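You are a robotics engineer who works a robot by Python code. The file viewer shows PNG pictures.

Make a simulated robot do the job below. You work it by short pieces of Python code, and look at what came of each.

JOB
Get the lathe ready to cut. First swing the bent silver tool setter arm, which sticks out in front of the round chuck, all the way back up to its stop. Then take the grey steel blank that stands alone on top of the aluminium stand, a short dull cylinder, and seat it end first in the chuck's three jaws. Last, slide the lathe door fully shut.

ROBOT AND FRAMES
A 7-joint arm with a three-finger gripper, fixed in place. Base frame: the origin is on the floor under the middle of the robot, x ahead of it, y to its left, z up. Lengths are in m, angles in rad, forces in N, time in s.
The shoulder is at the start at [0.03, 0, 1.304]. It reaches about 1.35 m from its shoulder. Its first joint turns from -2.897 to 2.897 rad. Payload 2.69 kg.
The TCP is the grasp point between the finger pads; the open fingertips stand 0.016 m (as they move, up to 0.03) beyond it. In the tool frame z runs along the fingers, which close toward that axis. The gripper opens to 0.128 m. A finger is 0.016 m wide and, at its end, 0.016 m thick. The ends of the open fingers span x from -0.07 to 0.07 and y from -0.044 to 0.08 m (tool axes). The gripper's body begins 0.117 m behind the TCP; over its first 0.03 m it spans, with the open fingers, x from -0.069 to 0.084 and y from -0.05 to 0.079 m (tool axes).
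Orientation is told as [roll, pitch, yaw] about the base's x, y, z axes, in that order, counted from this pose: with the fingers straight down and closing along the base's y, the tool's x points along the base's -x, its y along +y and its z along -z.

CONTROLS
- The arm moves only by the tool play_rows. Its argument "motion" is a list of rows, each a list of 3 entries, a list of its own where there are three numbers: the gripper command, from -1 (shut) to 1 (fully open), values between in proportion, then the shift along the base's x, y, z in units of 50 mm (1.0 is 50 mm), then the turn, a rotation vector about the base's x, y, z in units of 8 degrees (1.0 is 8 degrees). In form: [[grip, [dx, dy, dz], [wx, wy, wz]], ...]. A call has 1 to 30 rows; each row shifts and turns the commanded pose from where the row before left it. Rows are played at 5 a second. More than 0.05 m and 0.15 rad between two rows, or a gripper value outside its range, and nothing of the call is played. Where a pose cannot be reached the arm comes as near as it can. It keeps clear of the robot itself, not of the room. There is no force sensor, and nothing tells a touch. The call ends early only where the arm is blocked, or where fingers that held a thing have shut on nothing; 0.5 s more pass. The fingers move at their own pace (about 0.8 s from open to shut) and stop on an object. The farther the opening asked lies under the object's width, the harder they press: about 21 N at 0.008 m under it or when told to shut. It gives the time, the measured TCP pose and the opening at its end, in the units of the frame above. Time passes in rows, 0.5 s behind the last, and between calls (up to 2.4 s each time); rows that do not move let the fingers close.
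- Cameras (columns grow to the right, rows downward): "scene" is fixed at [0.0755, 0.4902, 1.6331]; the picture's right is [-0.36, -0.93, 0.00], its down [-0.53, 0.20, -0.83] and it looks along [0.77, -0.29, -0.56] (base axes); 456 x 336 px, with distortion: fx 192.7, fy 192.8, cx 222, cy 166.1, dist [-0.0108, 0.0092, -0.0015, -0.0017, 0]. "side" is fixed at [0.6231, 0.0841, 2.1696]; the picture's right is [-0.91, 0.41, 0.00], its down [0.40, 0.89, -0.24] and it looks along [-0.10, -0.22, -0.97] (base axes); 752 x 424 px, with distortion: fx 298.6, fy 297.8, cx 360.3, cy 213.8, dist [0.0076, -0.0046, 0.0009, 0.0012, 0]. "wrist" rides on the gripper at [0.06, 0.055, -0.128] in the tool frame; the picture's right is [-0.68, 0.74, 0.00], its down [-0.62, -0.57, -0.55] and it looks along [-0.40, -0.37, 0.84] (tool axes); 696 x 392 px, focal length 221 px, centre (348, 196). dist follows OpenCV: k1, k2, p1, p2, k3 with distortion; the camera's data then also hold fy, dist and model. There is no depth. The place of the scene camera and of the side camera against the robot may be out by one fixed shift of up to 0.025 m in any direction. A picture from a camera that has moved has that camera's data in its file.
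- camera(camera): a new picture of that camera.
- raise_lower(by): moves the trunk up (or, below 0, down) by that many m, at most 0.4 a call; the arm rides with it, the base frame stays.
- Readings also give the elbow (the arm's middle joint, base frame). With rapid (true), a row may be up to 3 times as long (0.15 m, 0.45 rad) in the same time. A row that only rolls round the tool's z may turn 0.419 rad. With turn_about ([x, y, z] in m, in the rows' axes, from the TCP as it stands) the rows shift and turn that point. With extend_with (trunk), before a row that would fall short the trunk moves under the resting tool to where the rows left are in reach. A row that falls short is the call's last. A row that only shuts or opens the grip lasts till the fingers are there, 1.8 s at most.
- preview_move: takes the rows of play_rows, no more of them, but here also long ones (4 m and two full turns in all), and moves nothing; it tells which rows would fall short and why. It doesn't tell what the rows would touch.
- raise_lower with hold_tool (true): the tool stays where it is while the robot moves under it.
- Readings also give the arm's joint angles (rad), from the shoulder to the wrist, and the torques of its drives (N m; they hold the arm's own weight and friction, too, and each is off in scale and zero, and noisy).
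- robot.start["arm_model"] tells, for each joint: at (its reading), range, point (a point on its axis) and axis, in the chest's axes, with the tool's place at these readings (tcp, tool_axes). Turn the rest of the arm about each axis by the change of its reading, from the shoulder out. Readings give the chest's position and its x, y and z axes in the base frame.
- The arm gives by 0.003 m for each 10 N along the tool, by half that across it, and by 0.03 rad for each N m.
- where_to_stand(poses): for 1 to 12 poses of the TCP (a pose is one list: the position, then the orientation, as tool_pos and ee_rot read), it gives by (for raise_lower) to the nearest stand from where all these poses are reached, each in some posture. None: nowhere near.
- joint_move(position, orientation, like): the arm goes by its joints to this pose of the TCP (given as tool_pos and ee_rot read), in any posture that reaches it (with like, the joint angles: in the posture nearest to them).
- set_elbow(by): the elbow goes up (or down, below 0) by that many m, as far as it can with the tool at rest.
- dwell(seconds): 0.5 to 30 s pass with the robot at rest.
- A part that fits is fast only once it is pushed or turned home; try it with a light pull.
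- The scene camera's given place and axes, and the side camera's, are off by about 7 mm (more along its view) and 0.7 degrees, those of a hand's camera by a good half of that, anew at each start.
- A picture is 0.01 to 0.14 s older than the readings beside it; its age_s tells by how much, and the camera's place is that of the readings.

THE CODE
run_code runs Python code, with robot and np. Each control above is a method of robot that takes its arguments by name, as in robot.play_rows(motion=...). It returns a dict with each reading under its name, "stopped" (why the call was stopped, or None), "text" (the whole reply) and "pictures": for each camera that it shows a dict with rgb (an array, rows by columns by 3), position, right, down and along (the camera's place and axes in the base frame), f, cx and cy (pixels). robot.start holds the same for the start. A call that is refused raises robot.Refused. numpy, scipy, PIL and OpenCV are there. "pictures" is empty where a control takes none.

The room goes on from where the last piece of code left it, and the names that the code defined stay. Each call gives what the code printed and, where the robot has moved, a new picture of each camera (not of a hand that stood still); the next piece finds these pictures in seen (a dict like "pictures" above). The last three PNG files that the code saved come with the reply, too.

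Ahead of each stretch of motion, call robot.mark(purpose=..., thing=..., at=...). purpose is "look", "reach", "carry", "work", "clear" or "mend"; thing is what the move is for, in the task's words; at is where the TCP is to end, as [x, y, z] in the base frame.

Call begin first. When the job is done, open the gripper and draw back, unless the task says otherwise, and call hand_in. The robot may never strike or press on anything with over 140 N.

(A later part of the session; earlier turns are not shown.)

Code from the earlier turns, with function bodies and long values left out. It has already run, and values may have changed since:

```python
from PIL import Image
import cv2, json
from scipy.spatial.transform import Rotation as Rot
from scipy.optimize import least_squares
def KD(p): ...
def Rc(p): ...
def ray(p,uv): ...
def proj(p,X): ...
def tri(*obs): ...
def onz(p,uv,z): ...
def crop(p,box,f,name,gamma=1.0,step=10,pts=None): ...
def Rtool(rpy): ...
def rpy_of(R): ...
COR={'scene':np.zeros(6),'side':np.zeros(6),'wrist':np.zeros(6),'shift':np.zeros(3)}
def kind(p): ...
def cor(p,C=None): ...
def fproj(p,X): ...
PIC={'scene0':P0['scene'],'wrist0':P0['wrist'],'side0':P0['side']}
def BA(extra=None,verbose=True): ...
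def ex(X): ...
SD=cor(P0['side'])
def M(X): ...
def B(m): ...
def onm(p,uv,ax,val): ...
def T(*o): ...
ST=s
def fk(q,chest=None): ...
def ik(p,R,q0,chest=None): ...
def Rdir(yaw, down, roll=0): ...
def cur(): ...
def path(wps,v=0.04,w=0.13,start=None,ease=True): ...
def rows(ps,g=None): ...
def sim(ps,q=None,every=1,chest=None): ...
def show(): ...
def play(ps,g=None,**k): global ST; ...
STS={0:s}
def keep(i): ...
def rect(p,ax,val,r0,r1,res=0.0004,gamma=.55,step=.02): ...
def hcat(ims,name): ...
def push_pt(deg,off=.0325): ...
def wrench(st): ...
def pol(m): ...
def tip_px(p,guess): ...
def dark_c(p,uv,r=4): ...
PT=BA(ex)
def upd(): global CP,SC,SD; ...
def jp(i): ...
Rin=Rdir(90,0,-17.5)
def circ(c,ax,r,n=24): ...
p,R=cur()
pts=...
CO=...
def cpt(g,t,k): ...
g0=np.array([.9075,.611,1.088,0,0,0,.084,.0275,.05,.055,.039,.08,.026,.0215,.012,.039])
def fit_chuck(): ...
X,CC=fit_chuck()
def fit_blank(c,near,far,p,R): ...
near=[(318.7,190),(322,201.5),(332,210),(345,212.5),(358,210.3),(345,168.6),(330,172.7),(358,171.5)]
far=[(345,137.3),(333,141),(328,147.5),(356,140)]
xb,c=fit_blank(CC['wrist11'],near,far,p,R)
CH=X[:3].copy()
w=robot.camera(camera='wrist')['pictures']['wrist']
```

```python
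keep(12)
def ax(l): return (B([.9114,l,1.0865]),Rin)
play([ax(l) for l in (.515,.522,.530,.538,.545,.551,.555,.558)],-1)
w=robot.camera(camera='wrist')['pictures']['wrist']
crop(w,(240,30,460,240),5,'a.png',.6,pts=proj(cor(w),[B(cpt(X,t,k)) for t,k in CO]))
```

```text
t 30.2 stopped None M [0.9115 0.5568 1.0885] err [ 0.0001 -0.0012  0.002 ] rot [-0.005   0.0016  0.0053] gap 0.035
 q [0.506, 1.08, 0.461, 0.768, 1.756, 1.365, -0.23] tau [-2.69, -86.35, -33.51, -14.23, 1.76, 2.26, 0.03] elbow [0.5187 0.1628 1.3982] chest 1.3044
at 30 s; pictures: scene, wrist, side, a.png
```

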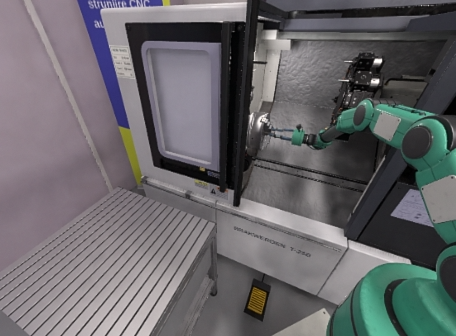

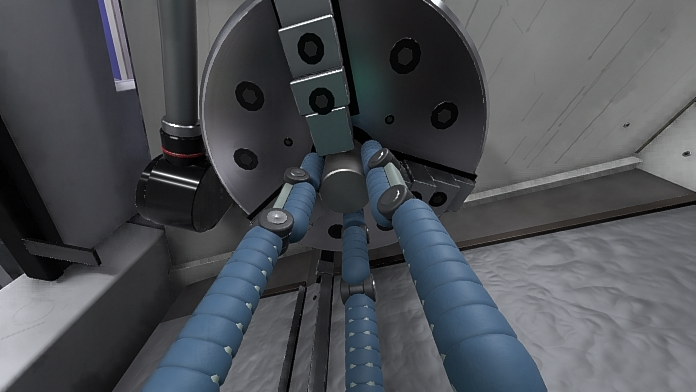

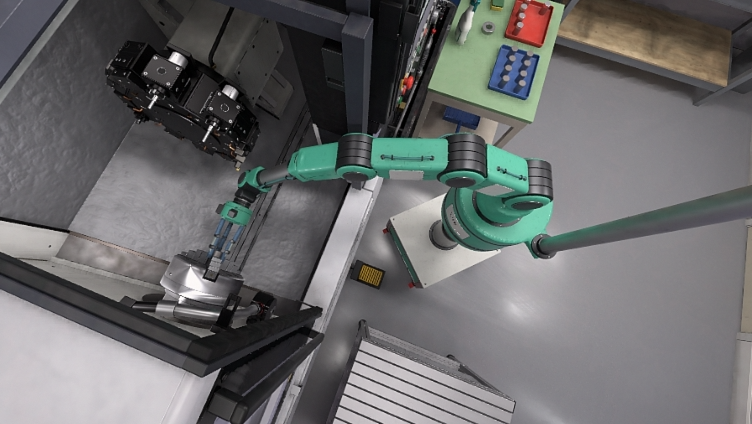

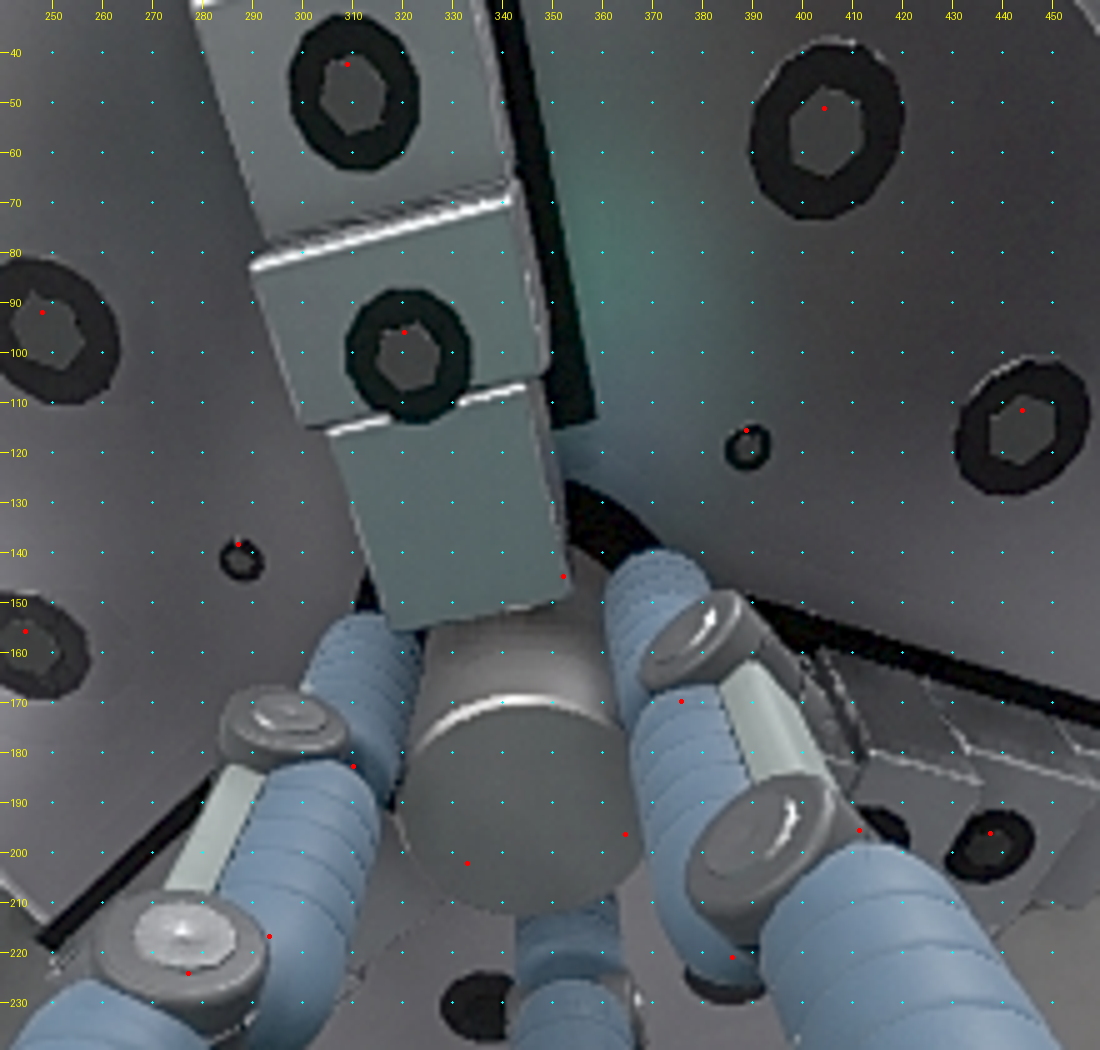

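```python
keep(13)
def ring_c(pic,c,t,k,rad):
    # centre of a dark ring, in the rectified plane of the feature
    m=cpt(X,t,k);res=.0002;n=int((rad+.007)/res);a=np.arange(-n,n+1)*res;A,Z=np.meshgrid(a,a)
    P=np.stack([m[0]+A,m[1]+0*A,m[2]+Z],-1);uv=fproj(c,B(P.reshape(-1,3))).reshape(A.shape+(2,)).astype(np.float32)
    g=np.log(cv2.remap(pic['rgb'],uv[...,0],uv[...,1],cv2.INTER_LINEAR).astype(np.float32).mean(2)+10)
    k2=int((rad+.0015)/res);b=np.arange(-k2,k2+1)*res;r=np.hypot(*np.meshgrid(b,b));tp=-((r<rad)&(r>rad*.5)).astype(np.float32)
    sc=cv2.matchTemplate(g,tp,cv2.TM_CCOEFF_NORMED);j,i=np.unravel_index(sc.argmax(),sc.shape)
    return uv[j+k2,i+k2],sc.max()
def pnp(pic,st):
    c=cor(pic);ob=[]
    for t,k,rad in [('bolt-',1,.0108),('bolt+',1,.0108),('bolt-',0,.0108),('bolt+',0,.0108),('pin',0,.0036),('pin',1,.0036),('jb',1,.0074),('jb2',1,.0074)]:
        u,sc=ring_c(pic,c,t,k,rad)
        if sc>.6: ob.append((B(cpt(X,t,k)),u))
    P=np.array([a for a,b in ob]);U=np.array([b for a,b in ob]);tp=np.array(st['tool_pos']);Rt=Rtool(st['ee_rot'])
    def cam(e):
        Re=Rot.from_rotvec(e[3:]).as_matrix();q=dict(c);q['position']=tp+Re@(c['position']-tp)+e[:3]
        for k in('right','down','along'): q[k]=Re@c[k]
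        return q
    so=least_squares(lambda e:np.r_[((fproj(cam(e),P)-U)/.3).ravel(),e/np.r_[[.002]*3,[.003]*3]],np.zeros(6),x_scale=.001)
    e=so.x;pt=tp+e[:3];Rt=Rot.from_rotvec(e[3:]).as_matrix()@Rt
    print('n',len(ob),'cost',round(so.cost,1),'tcp',M(pt),'axis',M(Rt[:,2]),'end-CH',M(pt+Rt@[xb[2],xb[3],xb[4]+.06])-CH,'e',M(e[:3]),M(e[3:]))
    return cam(e),pt,Rt
for i in (11,12,13): pnp(PIC['wrist%d'%i],STS[i]);print('  fk',M(jp(i)[0]))
print({k:v for k,v in PIC['wrist13'].items() if k!='rgb'})
```

```text
n 6 cost 1.7 tcp [0.8599 0.505  1.0909] axis [-0.0037  1.     -0.0025] end-CH [-0.051  -0.0524  0.0032] e [0.0001 0.0015 0.0003] [-0.0001 -0.0002  0.0019]
  fk [0.8614 0.5026 1.0909]
n 8 cost 1.8 tcp [0.91   0.5108 1.0875] axis [-0.0045  1.     -0.0043] end-CH [-0.0009 -0.0466 -0.0003] e [-0.0003  0.0004 -0.0007] [-0.0002  0.0003  0.0017]
  fk [0.9114 0.5097 1.0884]
n 8 cost 4.3 tcp [0.9102 0.5573 1.0911] axis [-0.006  1.    -0.004] end-CH [-0.0008 -0.0001  0.0034] e [-0.0013  0.0005  0.0026] [ 0.0011 -0.0014  0.0007]
  fk [0.9119 0.5564 1.0877]
{'position': array([ 0.9309, -0.3259,  1.164 ]), 'right': array([ 0.6788, -0.6718,  0.2964]), 'down': array([-0.213 , -0.5665, -0.7961]), 'along': array([ 0.7027,  0.4773, -0.5276]), 'f': 220.6, 'cx': 348.0, 'cy': 196.0, 'age_s': 0.109}
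at 30 s; pictures: none, as the robot has not moved
```

```python
r=robot.camera(camera='wrist');print(r['text']);w=r['pictures']['wrist']
print({k:v for k,v in w.items() if k!='rgb'})
c,pt,Rt=pnp(w,ST if 'tool_pos' not in r else r)
crop(w,(200,20,500,260),4,'a.png',.6,pts=proj(c,[B(cpt(X,t,k)) for t,k in CO]))
hcat([Image.fromarray(PIC[k]['rgb'][105:165,245:345]).resize((800,480),Image.BICUBIC) for k in ('scene12','scene13')],'b.png')
```

```text
taken
{'position': array([ 0.9309, -0.3259,  1.164 ]), 'right': array([ 0.6788, -0.6718,  0.2964]), 'down': array([-0.213 , -0.5665, -0.7961]), 'along': array([ 0.7027,  0.4773, -0.5276]), 'f': 220.6, 'cx': 348.0, 'cy': 196.0, 'age_s': 0.109}
n 8 cost 4.3 tcp [0.9102 0.5573 1.0911] axis [-0.006  1.    -0.004] end-CH [-0.0008 -0.0001  0.0034] e [-0.0013  0.0005  0.0026] [ 0.0011 -0.0014  0.0007]
at 30 s; pictures: a.png, b.png
```

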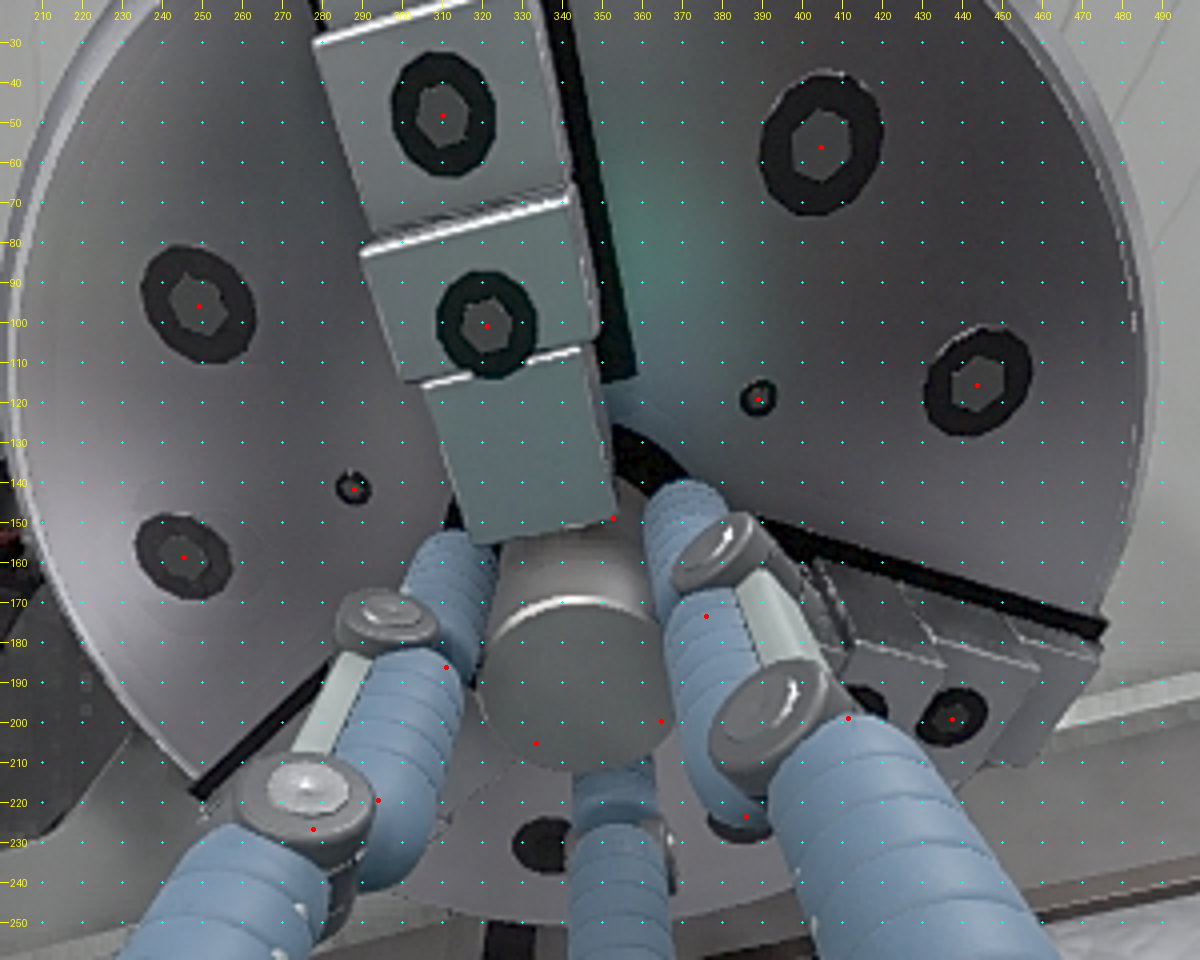

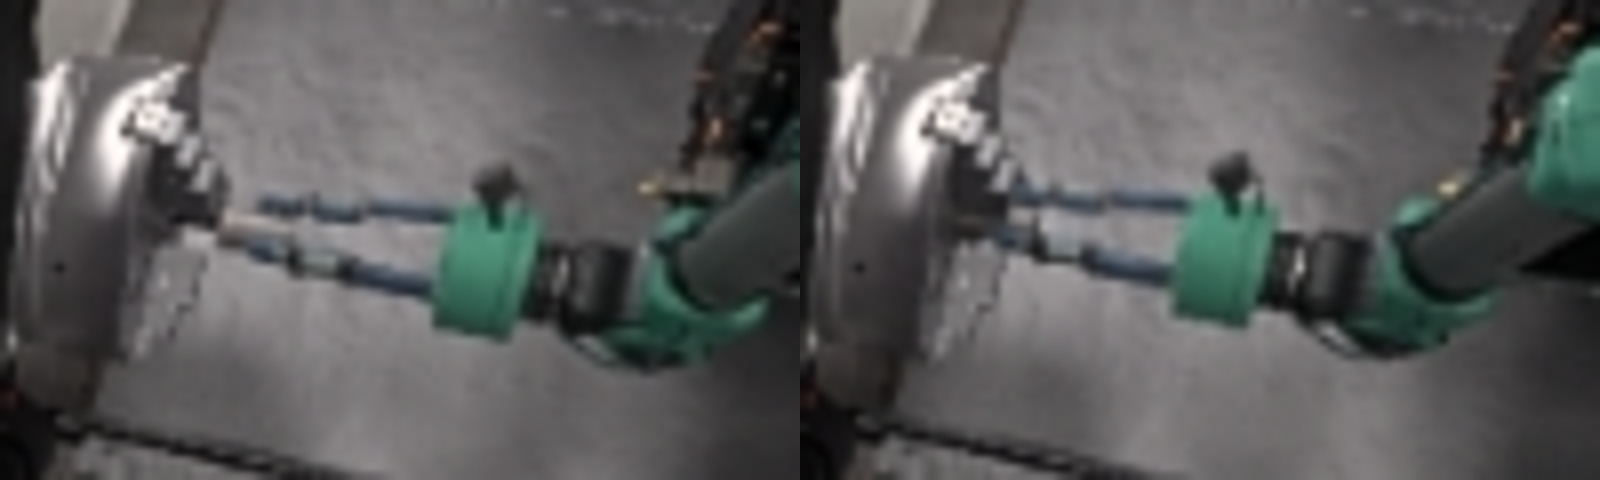

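```python
def ax(l,z=1.085): return (B([.9116,l,z]),Rin)
robot.mark(purpose='work',thing='grey steel blank',at=ax(.56)[0].tolist())
play([ax(.560),ax(.562),ax(.564),ax(.564)],-1)
w=robot.camera(camera='wrist')['pictures']['wrist']
c,pt,Rt=pnp(w,ST)
crop(w,(240,70,460,240),5,'a.png',.6,pts=np.r_[proj(c,[B(cpt(X,t,k)) for t,k in CO]),near])
```

```text
t 31.0 stopped None M [0.9118 0.557  1.088 ] err [ 0.0002 -0.007   0.003 ] rot [-0.005   0.0026  0.0053] gap 0.035
 q [0.506, 1.084, 0.459, 0.764, 1.754, 1.365, -0.227] tau [-14.29, -85.12, -33.89, -14.59, 1.59, 1.59, -0.02] elbow [0.5213 0.1638 1.3984] chest 1.3047
n 8 cost 1.7 tcp [0.9127 0.5572 1.087 ] axis [-0.0049  1.     -0.0046] end-CH [ 0.0018 -0.0002 -0.0007] e [ 0.0009  0.0002 -0.001 ] [ 0.0004  0.0009 -0.0004]
at 31 s; pictures: scene, wrist, side, a.png
```

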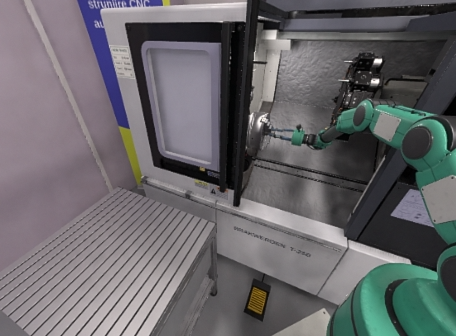

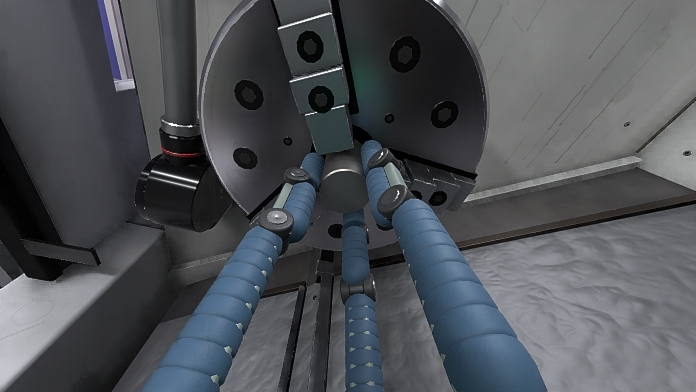

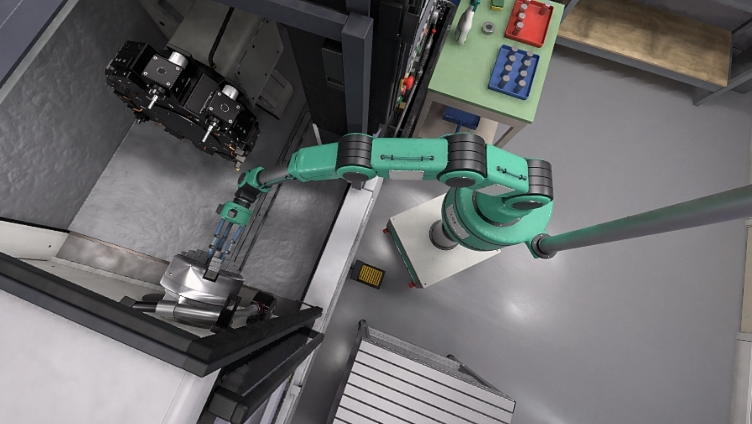

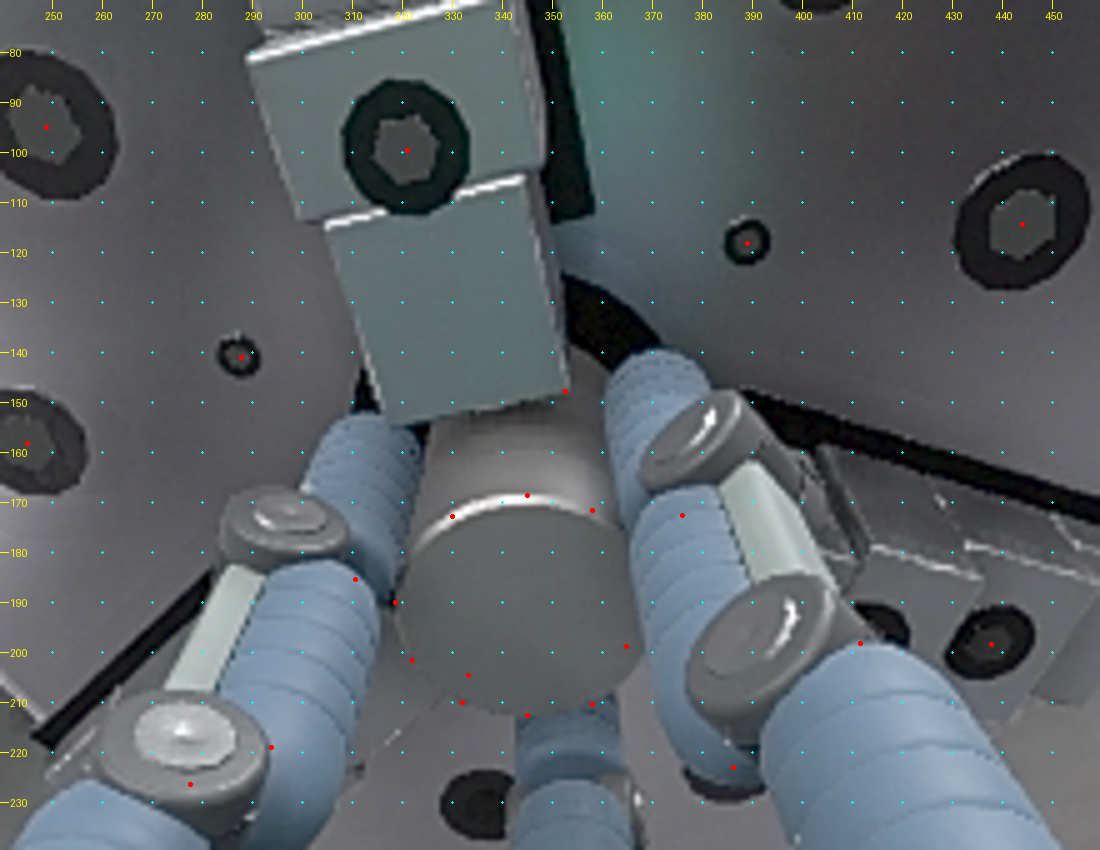

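```python
keep(14)
for i in STS:
    k='wrist%d'%i
    if k in PIC:
        Rt=Rtool(STS[i]['ee_rot']);print(i,Rt.T@(PIC[k]['position']-np.array(STS[i]['tool_pos'])),Rt.T@PIC[k]['along'])
c11=CC['wrist11'];p11=np.array(STS[11]['tool_pos']);R11=Rtool(STS[11]['ee_rot'])
endc=Rc(c11)@(p11+R11@[xb[2],xb[3],xb[4]+.06]-c11['position']);rearc=Rc(c11)@(p11+R11@[xb[0],xb[1],xb[4]]-c11['position'])
for i in (12,13,14):
    c,_,_=pnp(PIC['wrist%d'%i],STS[i]);print(i,'end',M(c['position']+Rc(c).T@endc)-CH,'rear',M(c['position']+Rc(c).T@rearc)-CH)
```

```text
0 [ 0.059   0.0557 -0.1275] [-0.4025 -0.3725  0.8363]
1 [ 0.059   0.0547 -0.1296] [-0.4039 -0.3734  0.8351]
2 [ 0.0573  0.0542 -0.1284] [-0.4036 -0.3726  0.8357]
3 [ 0.0595  0.0546 -0.1288] [-0.4049 -0.3706  0.8359]
4 [ 0.06    0.0546 -0.1277] [-0.4034 -0.3721  0.8359]
5 [ 0.0584  0.0554 -0.1265] [-0.4044 -0.3698  0.8365]
6 [ 0.0571  0.0547 -0.1269] [-0.4034 -0.3701  0.8369]
7 [ 0.0604  0.0558 -0.1274] [-0.403  -0.3727  0.8359]
8 [ 0.0592  0.0533 -0.1276] [-0.403  -0.3701  0.837 ]
9 [ 0.0588  0.0534 -0.1282] [-0.4043 -0.3699  0.8364]
10 [ 0.0603  0.0545 -0.1279] [-0.4062 -0.3708  0.8351]
11 [ 0.0593  0.0535 -0.1298] [-0.4034 -0.3719  0.836 ]
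12 [ 0.0597  0.0556 -0.129 ] [-0.4037 -0.3711  0.8363]
13 [ 0.0578  0.053  -0.1292] [-0.4041 -0.3708  0.8362]
14 [ 0.061   0.0545 -0.1291] [-0.4033 -0.3694  0.8372]
n 8 cost 1.8 tcp [0.91   0.5108 1.0875] axis [-0.0045  1.     -0.0043] end-CH [-0.0009 -0.0466 -0.0003] e [-0.0003  0.0004 -0.0007] [-0.0002  0.0003  0.0017]
12 end [-0.0001 -0.0464  0.0019] rear [ 0.0003 -0.1064  0.0022]
n 8 cost 4.3 tcp [0.9102 0.5573 1.0911] axis [-0.006  1.    -0.004] end-CH [-0.0008 -0.0001  0.0034] e [-0.0013  0.0005  0.0026] [ 0.0011 -0.0014  0.0007]
13 end [ 0.0007 -0.0001  0.0024] rear [ 0.0011 -0.0601  0.0027]
n 8 cost 1.7 tcp [0.9127 0.5572 1.087 ] axis [-0.0049  1.     -0.0046] end-CH [ 0.0018 -0.0002 -0.0007] e [ 0.0009  0.0002 -0.001 ] [ 0.0004  0.0009 -0.0004]
14 end [0.0011 0.0001 0.0016] rear [ 0.0015 -0.0599  0.0017]
at 31 s; pictures: none, as the robot has not moved
```

```python
play([ax(.559),ax(.555),ax(.552)],-1)
w=robot.camera(camera='wrist')['pictures']['wrist']
c,pt,Rt=pnp(w,ST);print('end',M(c['position']+Rc(c).T@endc)-CH)
crop(w,(240,70,460,240),5,'a.png',.6,pts=np.r_[proj(c,[B(cpt(X,t,k)) for t,k in CO]),near])
```

```text
t 32.0 stopped None M [0.9115 0.5515 1.086 ] err [-0.0001 -0.0005  0.001 ] rot [-0.0059  0.0016  0.0038] gap 0.035
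 q [0.511, 1.079, 0.463, 0.77, 1.752, 1.368, -0.232] tau [-0.89, -86.57, -34.23, -13.79, 1.79, 2.59, 0.08] elbow [0.5204 0.1609 1.3994] chest 1.3035
n 8 cost 2.4 tcp [0.9113 0.5527 1.0865] axis [-0.0039  1.     -0.0045] end-CH [ 0.0005 -0.0047 -0.0013] e [-0.0001  0.0011  0.0005] [0.0014 0.0003 0.0001]
end [ 0.0007 -0.0035  0.0005]
at 32 s; pictures: scene, wrist, side, a.png
```

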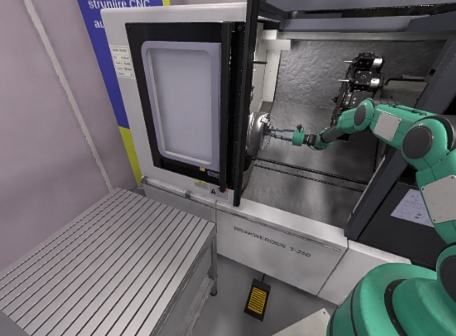

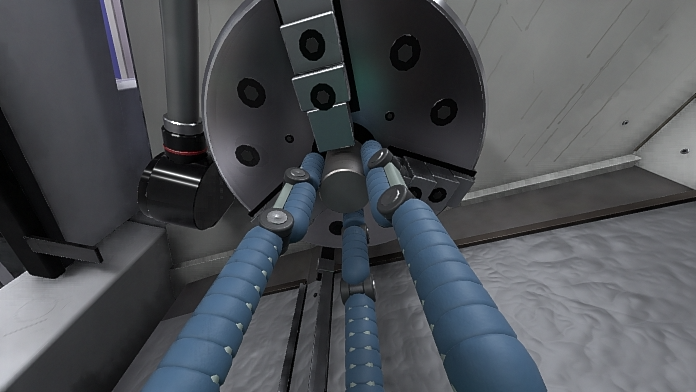

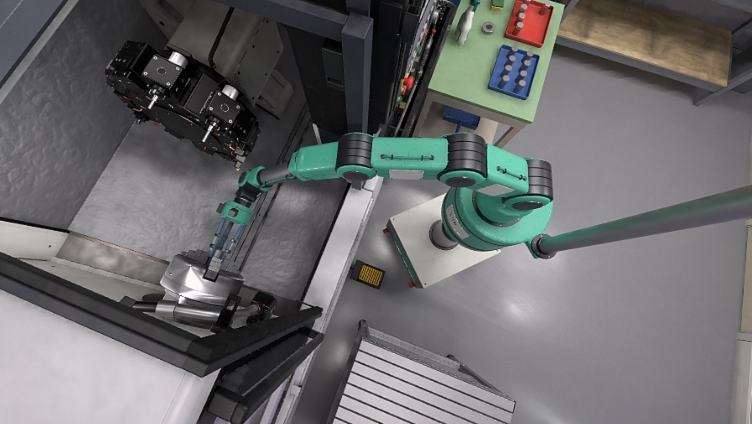

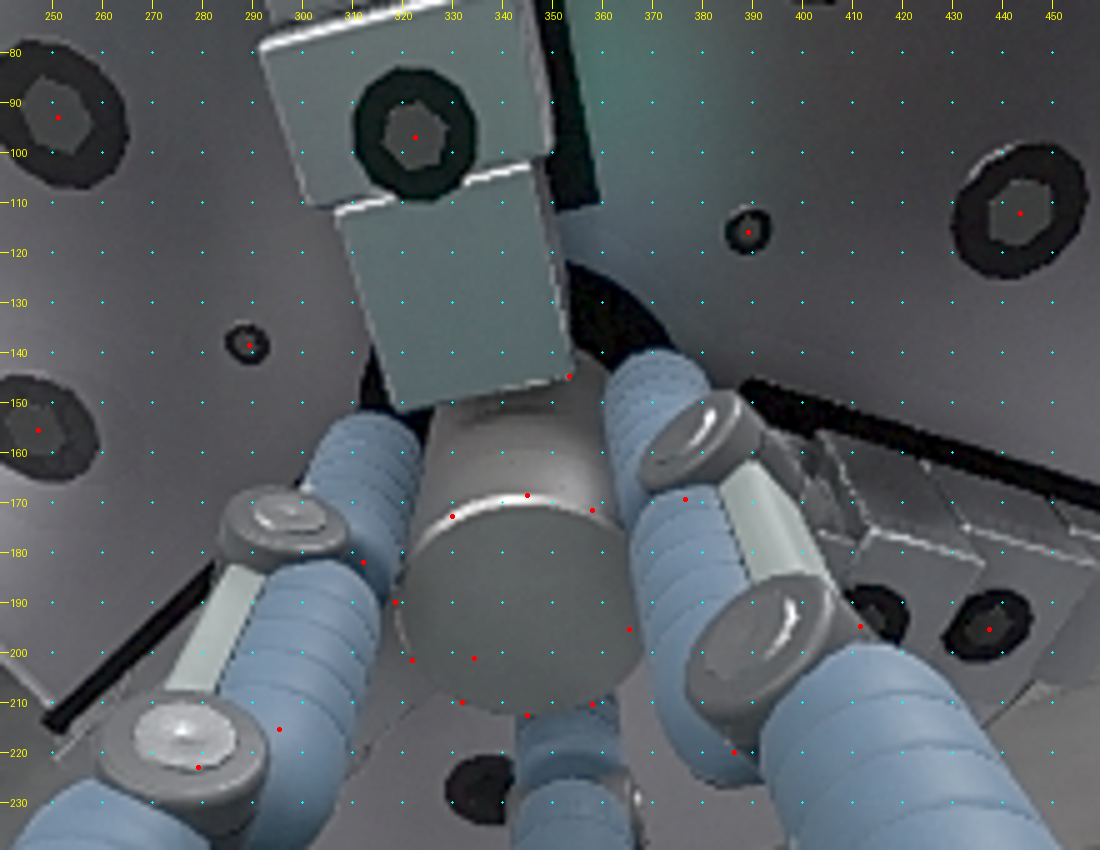

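```python
keep(15)
def ax(l,z=1.0843,d=.911): return (B([d,l,z]),Rin)
robot.mark(purpose='work',thing='grey steel blank',at=ax(.557)[0].tolist())
play([ax(l) for l in (.543,.530,.519,.515,.519,.529,.540,.549,.555,.560,.565,.570,.574,.576,.576,.576)],-1)
def look():
    w=robot.camera(camera='wrist')['pictures']['wrist']
    c,pt,Rt=pnp(w,ST);print('end',M(c['position']+Rc(c).T@endc)-CH)
    crop(w,(240,70,460,240),5,'a.png',.6,pts=np.r_[proj(c,[B(cpt(X,t,k)) for t,k in CO]),near]);return c
c=look()
```

```text
t 35.3 stopped None M [0.9121 0.5669 1.0862] err [ 0.0011 -0.0091  0.0019] rot [-0.0042  0.0036  0.0028] gap 0.035
 q [0.496, 1.094, 0.452, 0.756, 1.761, 1.354, -0.223] tau [-19.33, -87.74, -34.81, -14.61, 1.76, 1.93, 0.08] elbow [0.5205 0.1725 1.3927] chest 1.3039
n 8 cost 3.7 tcp [0.9127 0.5663 1.0863] axis [-0.004   1.     -0.0018] end-CH [ 0.0018  0.0089 -0.0013] e [ 0.0006 -0.0006  0.0001] [ 0.0023 -0.0005  0.0012]
end [ 0.0017  0.0103 -0.    ]
at 35 s; pictures: scene, wrist, side, a.png
```

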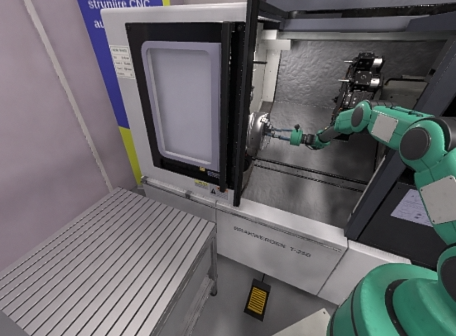

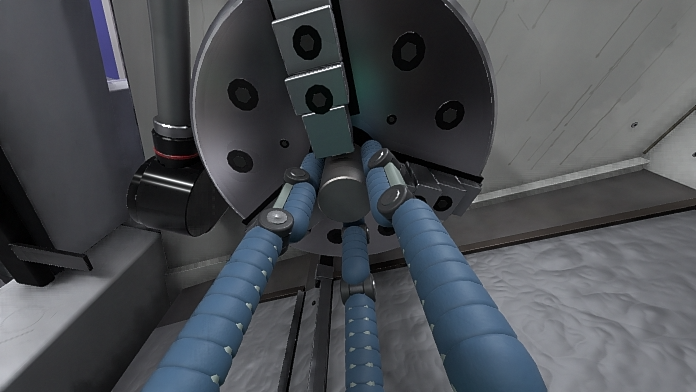

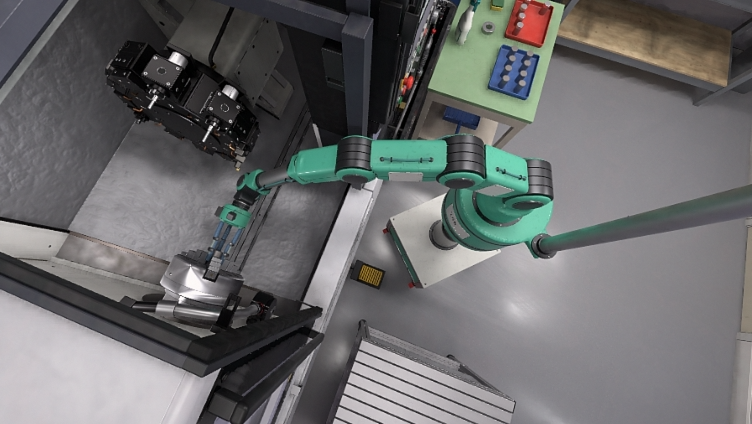

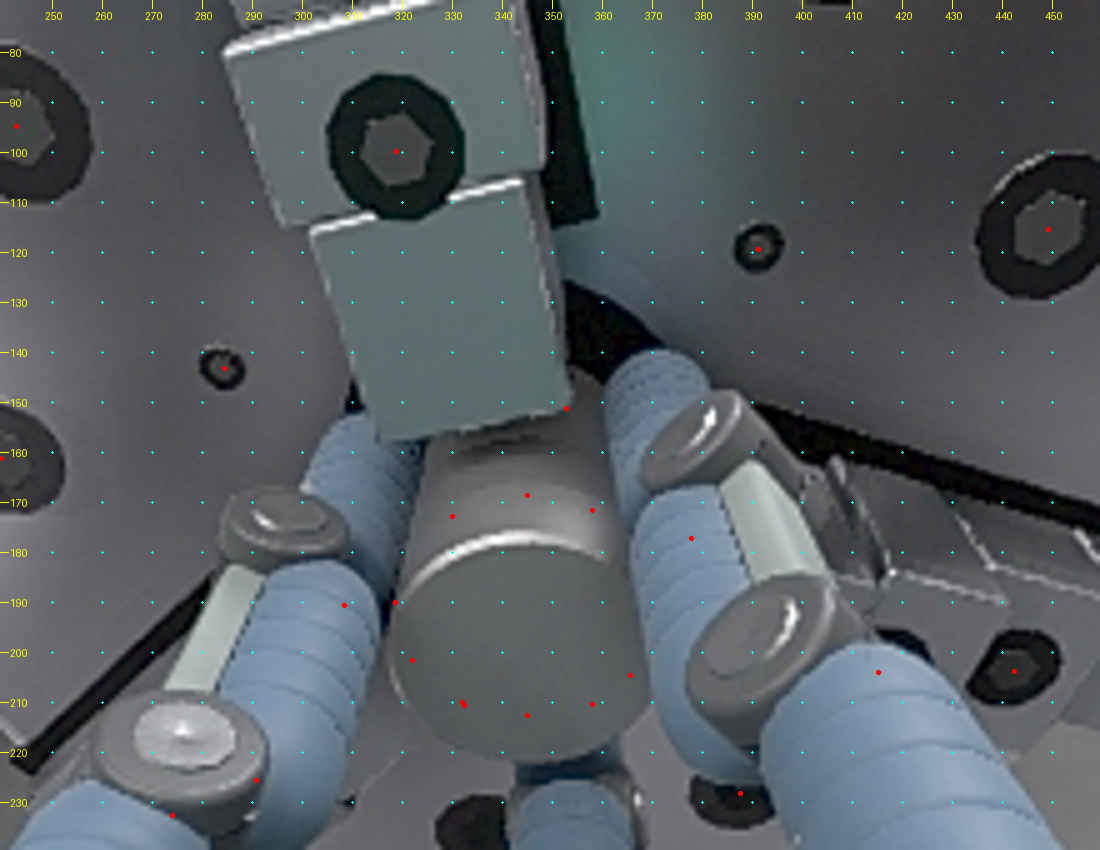

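```python
keep(16)
play([ax(.570),ax(.566),ax(.5635)],-1)
c=look()
```

```text
t 36.4 stopped None M [0.9105 0.5633 1.0864] err [-0.0005 -0.0002  0.0021] rot [-0.0042  0.0016  0.0058] gap 0.035
 q [0.499, 1.087, 0.456, 0.761, 1.759, 1.36, -0.227] tau [-0.88, -87.0, -32.98, -13.54, 1.71, 2.3, -0.02] elbow [0.5204 0.1665 1.3942] chest 1.3046
n 8 cost 3.5 tcp [0.9089 0.5649 1.087 ] axis [-0.0063  1.     -0.0032] end-CH [-0.0021  0.0075 -0.0007] e [-0.0016  0.0016  0.0006] [0.001  0.0005 0.0005]
end [0.0007 0.0072 0.0003]
at 36 s; pictures: scene, wrist, side, a.png
```

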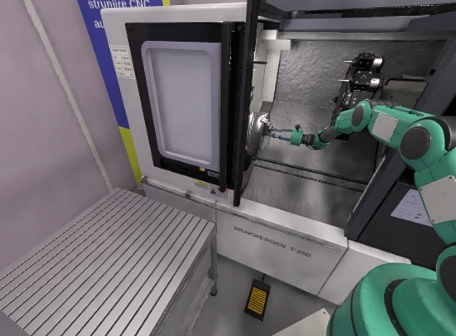

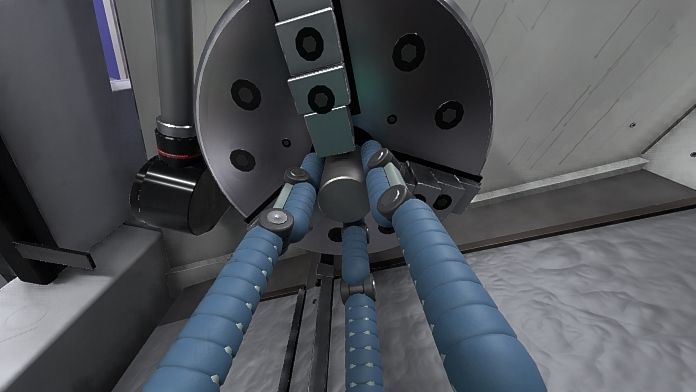

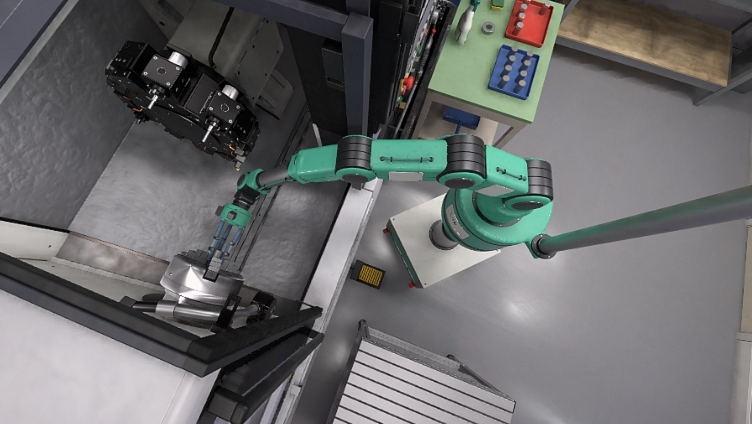

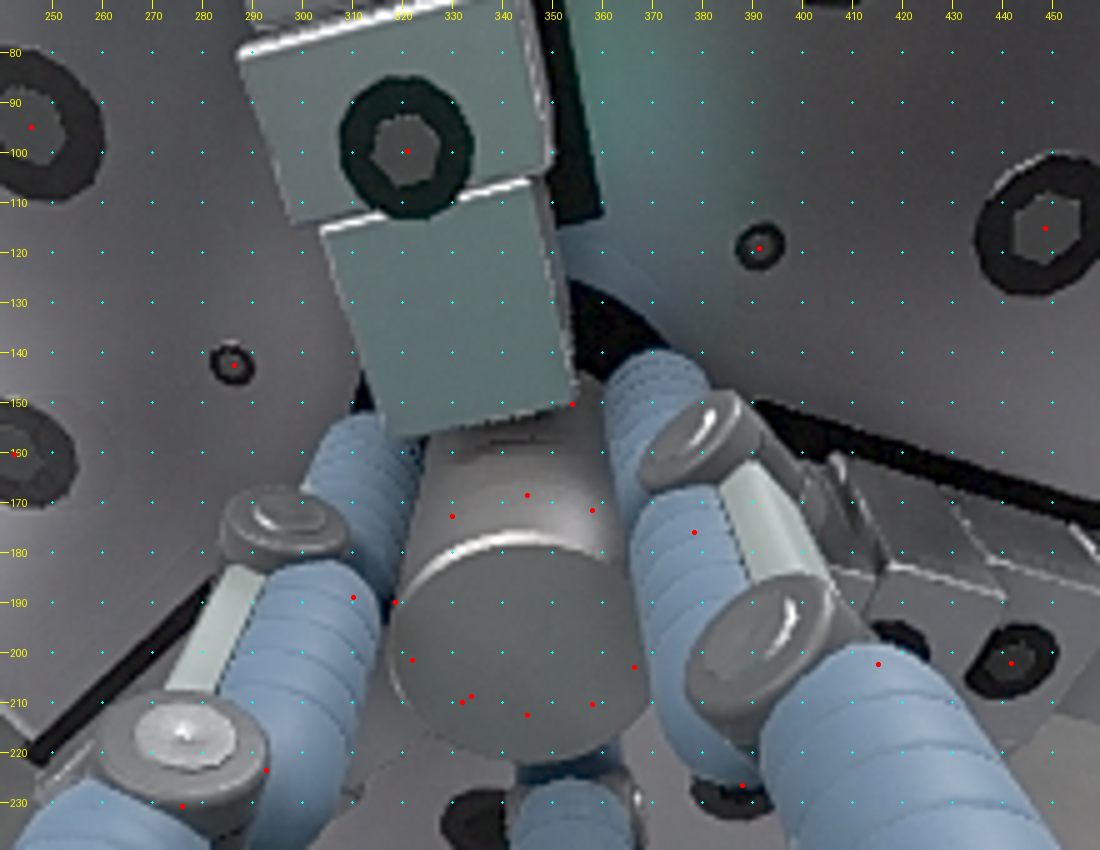

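```python
keep(17)
def gv(gap): return gap/.0641-1
robot.mark(purpose='carry',thing='grey steel blank',at=ax(.567)[0].tolist())
play([ax(l) for l in (.567,.571,.571,.571,.571,.571,.571)],[-1,-1,gv(.030),gv(.037),gv(.041),gv(.045),gv(.049)])
c=look()
```

```text
t 39.0 stopped None M [0.91   0.5716 1.0858] err [-0.001   0.0006  0.0015] rot [-0.0007  0.0016 -0.0002] gap 0.0488
 q [0.492, 1.091, 0.456, 0.757, 1.768, 1.354, -0.227] tau [-0.72, -80.69, -30.81, -12.77, 1.04, 1.5, 0.02] elbow [0.5172 0.1744 1.3921] chest 1.3046
n 8 cost 3.4 tcp [0.9093 0.5728 1.0861] axis [-0.0004  1.      0.0012] end-CH [-0.0014  0.0155 -0.0014] e [-0.0008  0.0012  0.0003] [0.0019 0.0005 0.0007]
end [-0.      0.0145 -0.0001]
at 39 s; pictures: scene, wrist, side, a.png
```

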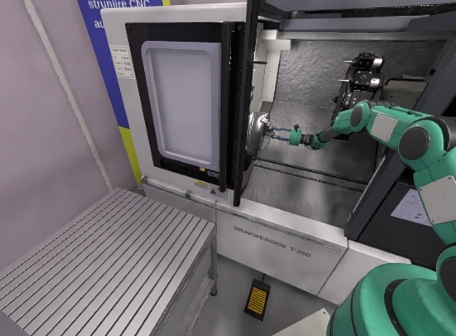

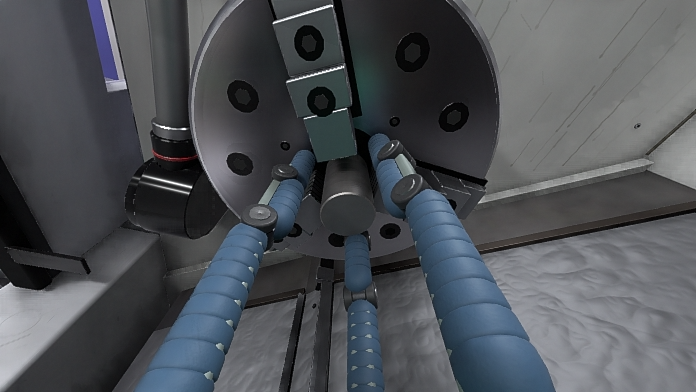

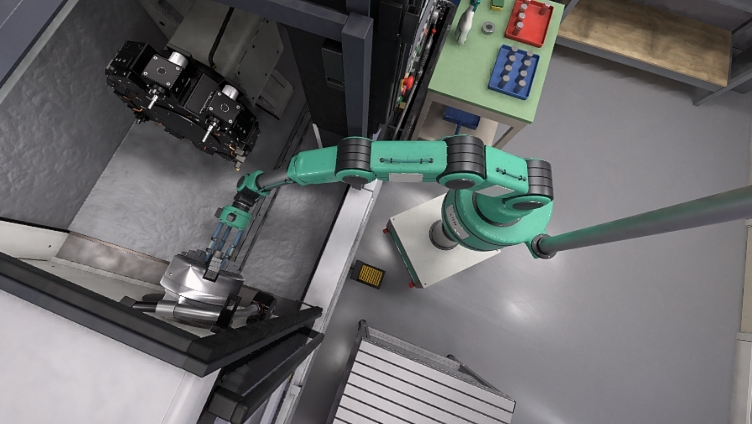

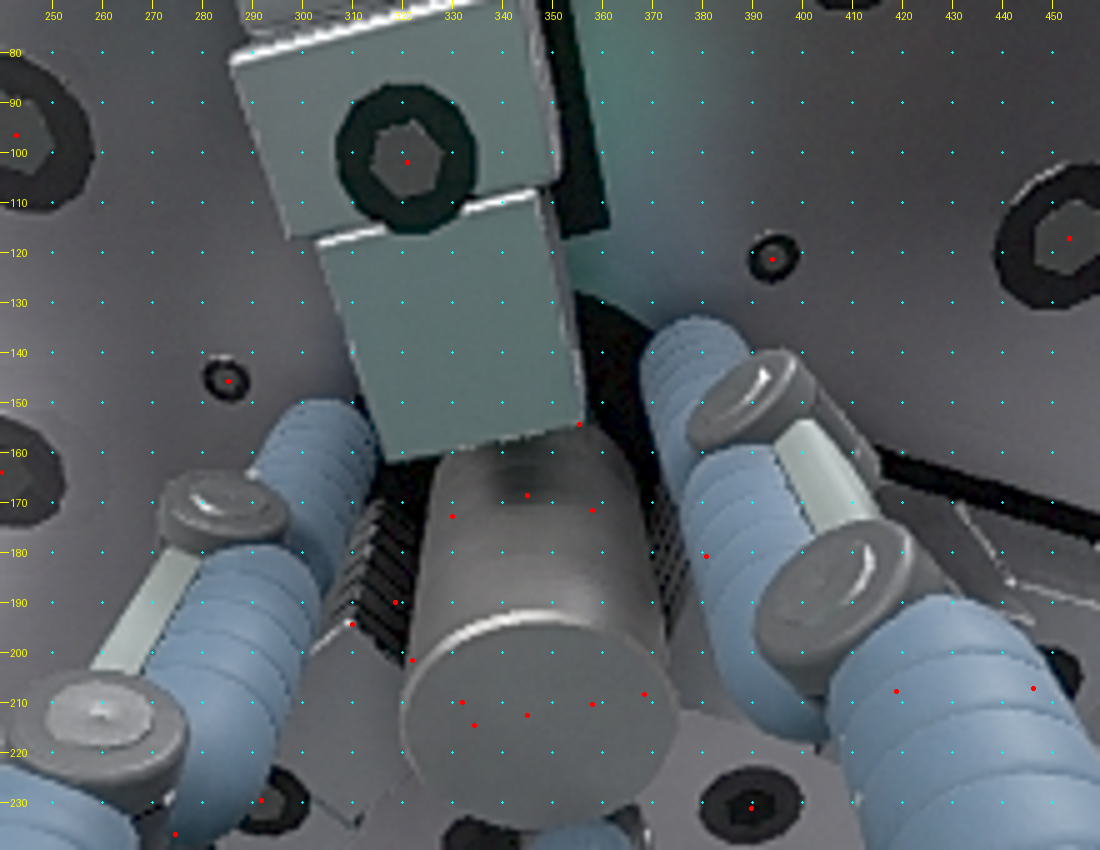

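```python
keep(18)
robot.mark(purpose='clear',thing='grey steel blank',at=ax(.571)[0].tolist())
play([ax(.571)]*2,[gv(.054),gv(.064)])
c=look()
def cyl(cen,r=.0172): return np.r_[circ(B(cen),B([0,1,0]),r,32),circ(B(cen-[0,.06,0]),B([0,1,0]),r,32)]
w=robot.camera(camera='wrist')['pictures']['wrist']
crop(w,(280,130,420,260),8,'a.png',.6,pts=proj(c,cyl(CH+[.0044,0,-.0076])))
```

```text
t 39.9 stopped None M [0.9104 0.5718 1.0858] err [-0.0006  0.0008  0.0015] rot [-0.0024  0.0056  0.0008] gap 0.0636
 q [0.492, 1.093, 0.454, 0.756, 1.768, 1.354, -0.227] tau [-0.89, -80.5, -30.87, -12.84, 1.04, 1.34, -0.05] elbow [0.5183 0.1706 1.3934] chest 1.3046
n 8 cost 4.6 tcp [0.9096 0.5723 1.0861] axis [-0.0006  1.     -0.0008] end-CH [-0.0011  0.015  -0.0015] e [-0.0008  0.0005  0.0003] [ 0.0017 -0.0003 -0.0002]
end [ 0.0004  0.0141 -0.0001]
at 40 s; pictures: scene, wrist, side, a.png
```

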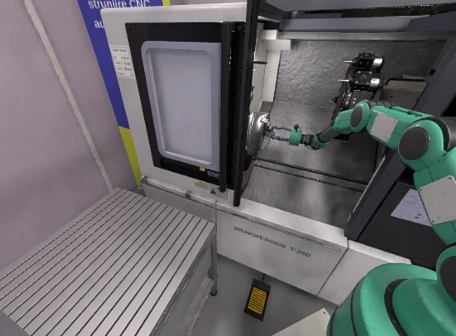

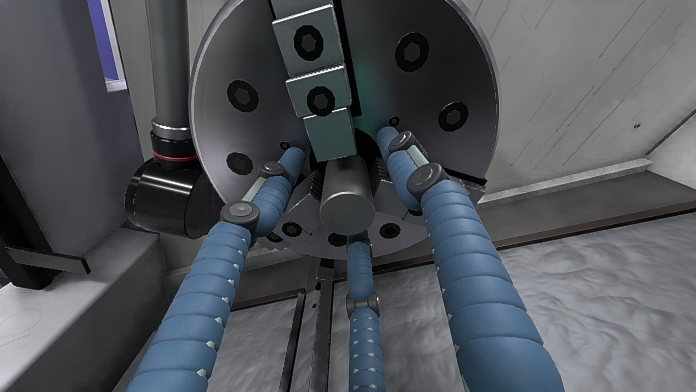

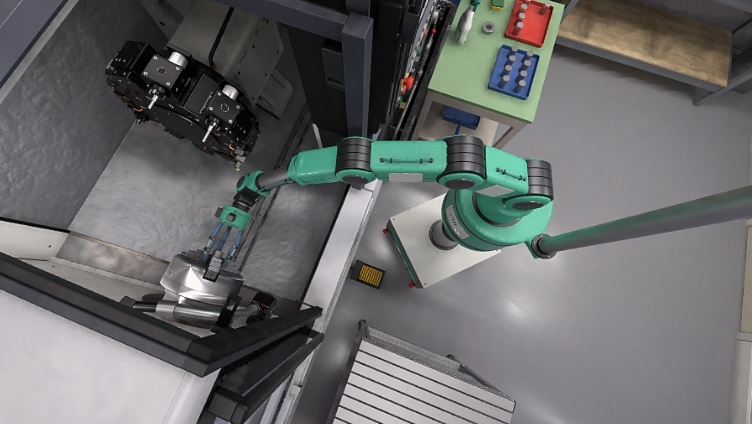

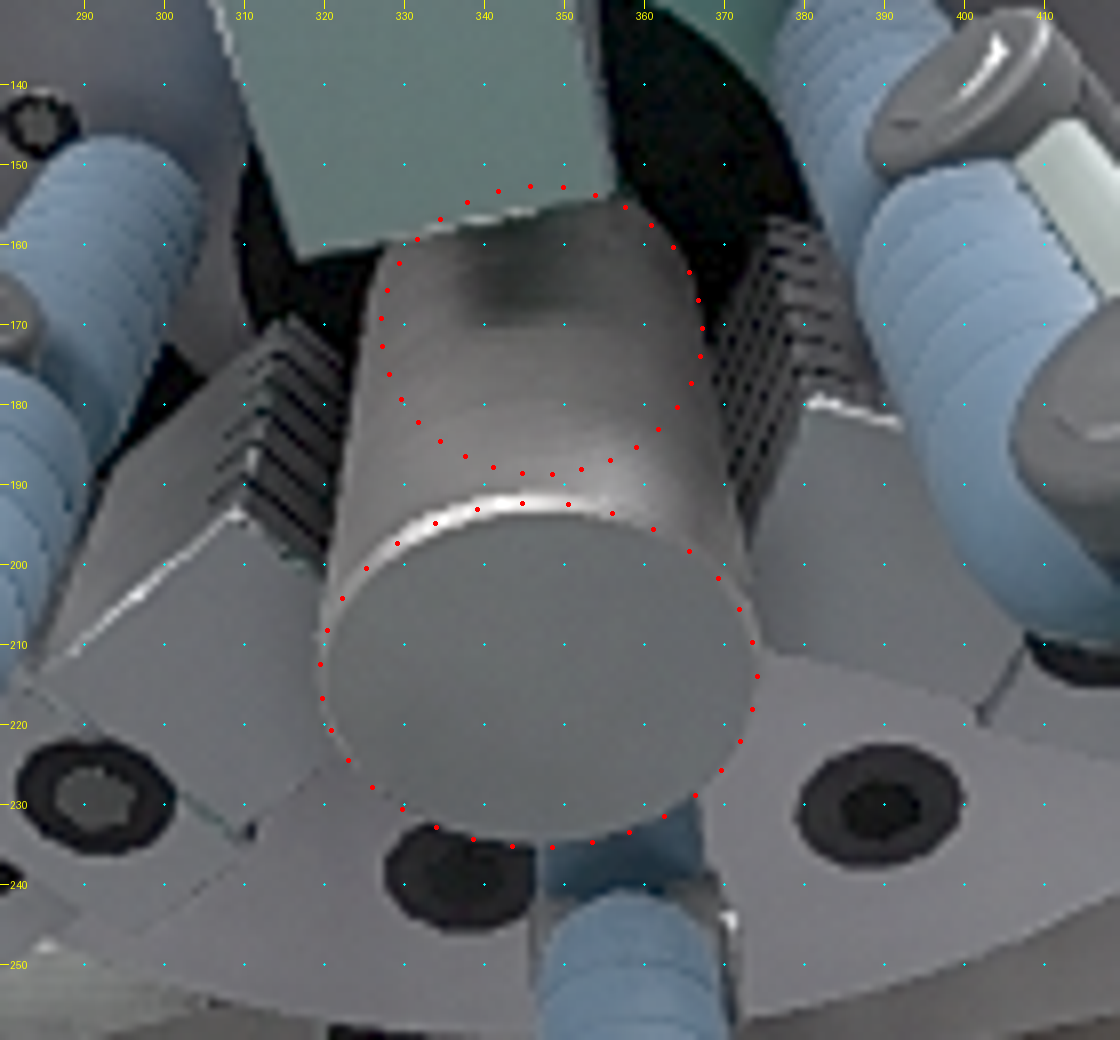

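```python
keep(19)
def bx(l): return ax(l,1.077,.915)
robot.mark(purpose='work',thing='grey steel blank',at=bx(.522)[0].tolist())
play([ax(.563,1.082,.912),ax(.547,1.079,.914),bx(.529),bx(.516),bx(.512)],[0,0,0,-.1,-.3])
play([bx(.512)],-1)
c=look();PIC['wrist20']=robot.camera(camera='wrist')['pictures']['wrist'];STS[20]=ST
crop(PIC['wrist20'],(280,100,420,230),7,'b.png',.6,pts=proj(c,cyl(CH+[.0044,0,-.0076])))
if ST['finger_gap']<.006 and not ST['stopped']:
    play([bx(l) for l in (.517,.521,.526,.532,.537,.541,.541)],-1)
    c=look();crop(robot.camera(camera='wrist')['pictures']['wrist'],(280,100,420,230),7,'a.png',.6,pts=proj(c,cyl(CH+[.0044,0,-.0076])))
```

```text
t 41.3 stopped None M [0.9144 0.512  1.0789] err [-0.0006  0.      0.0019] rot [-0.0024  0.0056 -0.0022] gap 0.0448
 q [0.553, 1.07, 0.476, 0.787, 1.731, 1.401, -0.248] tau [-0.07, -80.19, -29.71, -11.95, 0.95, 1.54, -0.01] elbow [0.5264 0.1399 1.3988] chest 1.3046
t 42.3 stopped None M [0.9147 0.5119 1.079 ] err [-0.0003 -0.0001  0.002 ] rot [-0.0024  0.0056 -0.0022] gap 0.0024
 q [0.555, 1.072, 0.476, 0.785, 1.731, 1.401, -0.246] tau [-1.14, -79.59, -30.63, -11.69, 1.04, 1.51, -0.04] elbow [0.5267 0.1387 1.3986] chest 1.3046
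n 8 cost 2.3 tcp [0.9137 0.5122 1.0791] axis [ 0.0014  1.     -0.0027] end-CH [ 0.0032 -0.0452 -0.0086] e [-0.001   0.0002  0.0001] [-0.0003 -0.0002  0.0008]
end [ 0.0046 -0.0452 -0.0076]
t 43.8 stopped None M [0.9146 0.5257 1.0795] err [-0.0004 -0.0153  0.0025] rot [ 0.0002  0.0046 -0.0017] gap 0.0024
 q [0.538, 1.084, 0.468, 0.773, 1.742, 1.389, -0.239] tau [-24.3, -81.38, -32.63, -14.57, 1.65, -0.15, 0.11] elbow [0.5272 0.1499 1.3966] chest 1.305
n 8 cost 3.6 tcp [0.9135 0.5275 1.0804] axis [0.002  1.     0.0016] end-CH [ 0.0029 -0.0299 -0.0071] e [-0.0012  0.0017  0.0009] [ 0.0014  0.     -0.0003]
end [ 0.0041 -0.0301 -0.007 ]
at 44 s; pictures: scene, wrist, side, b.png, a.png
```

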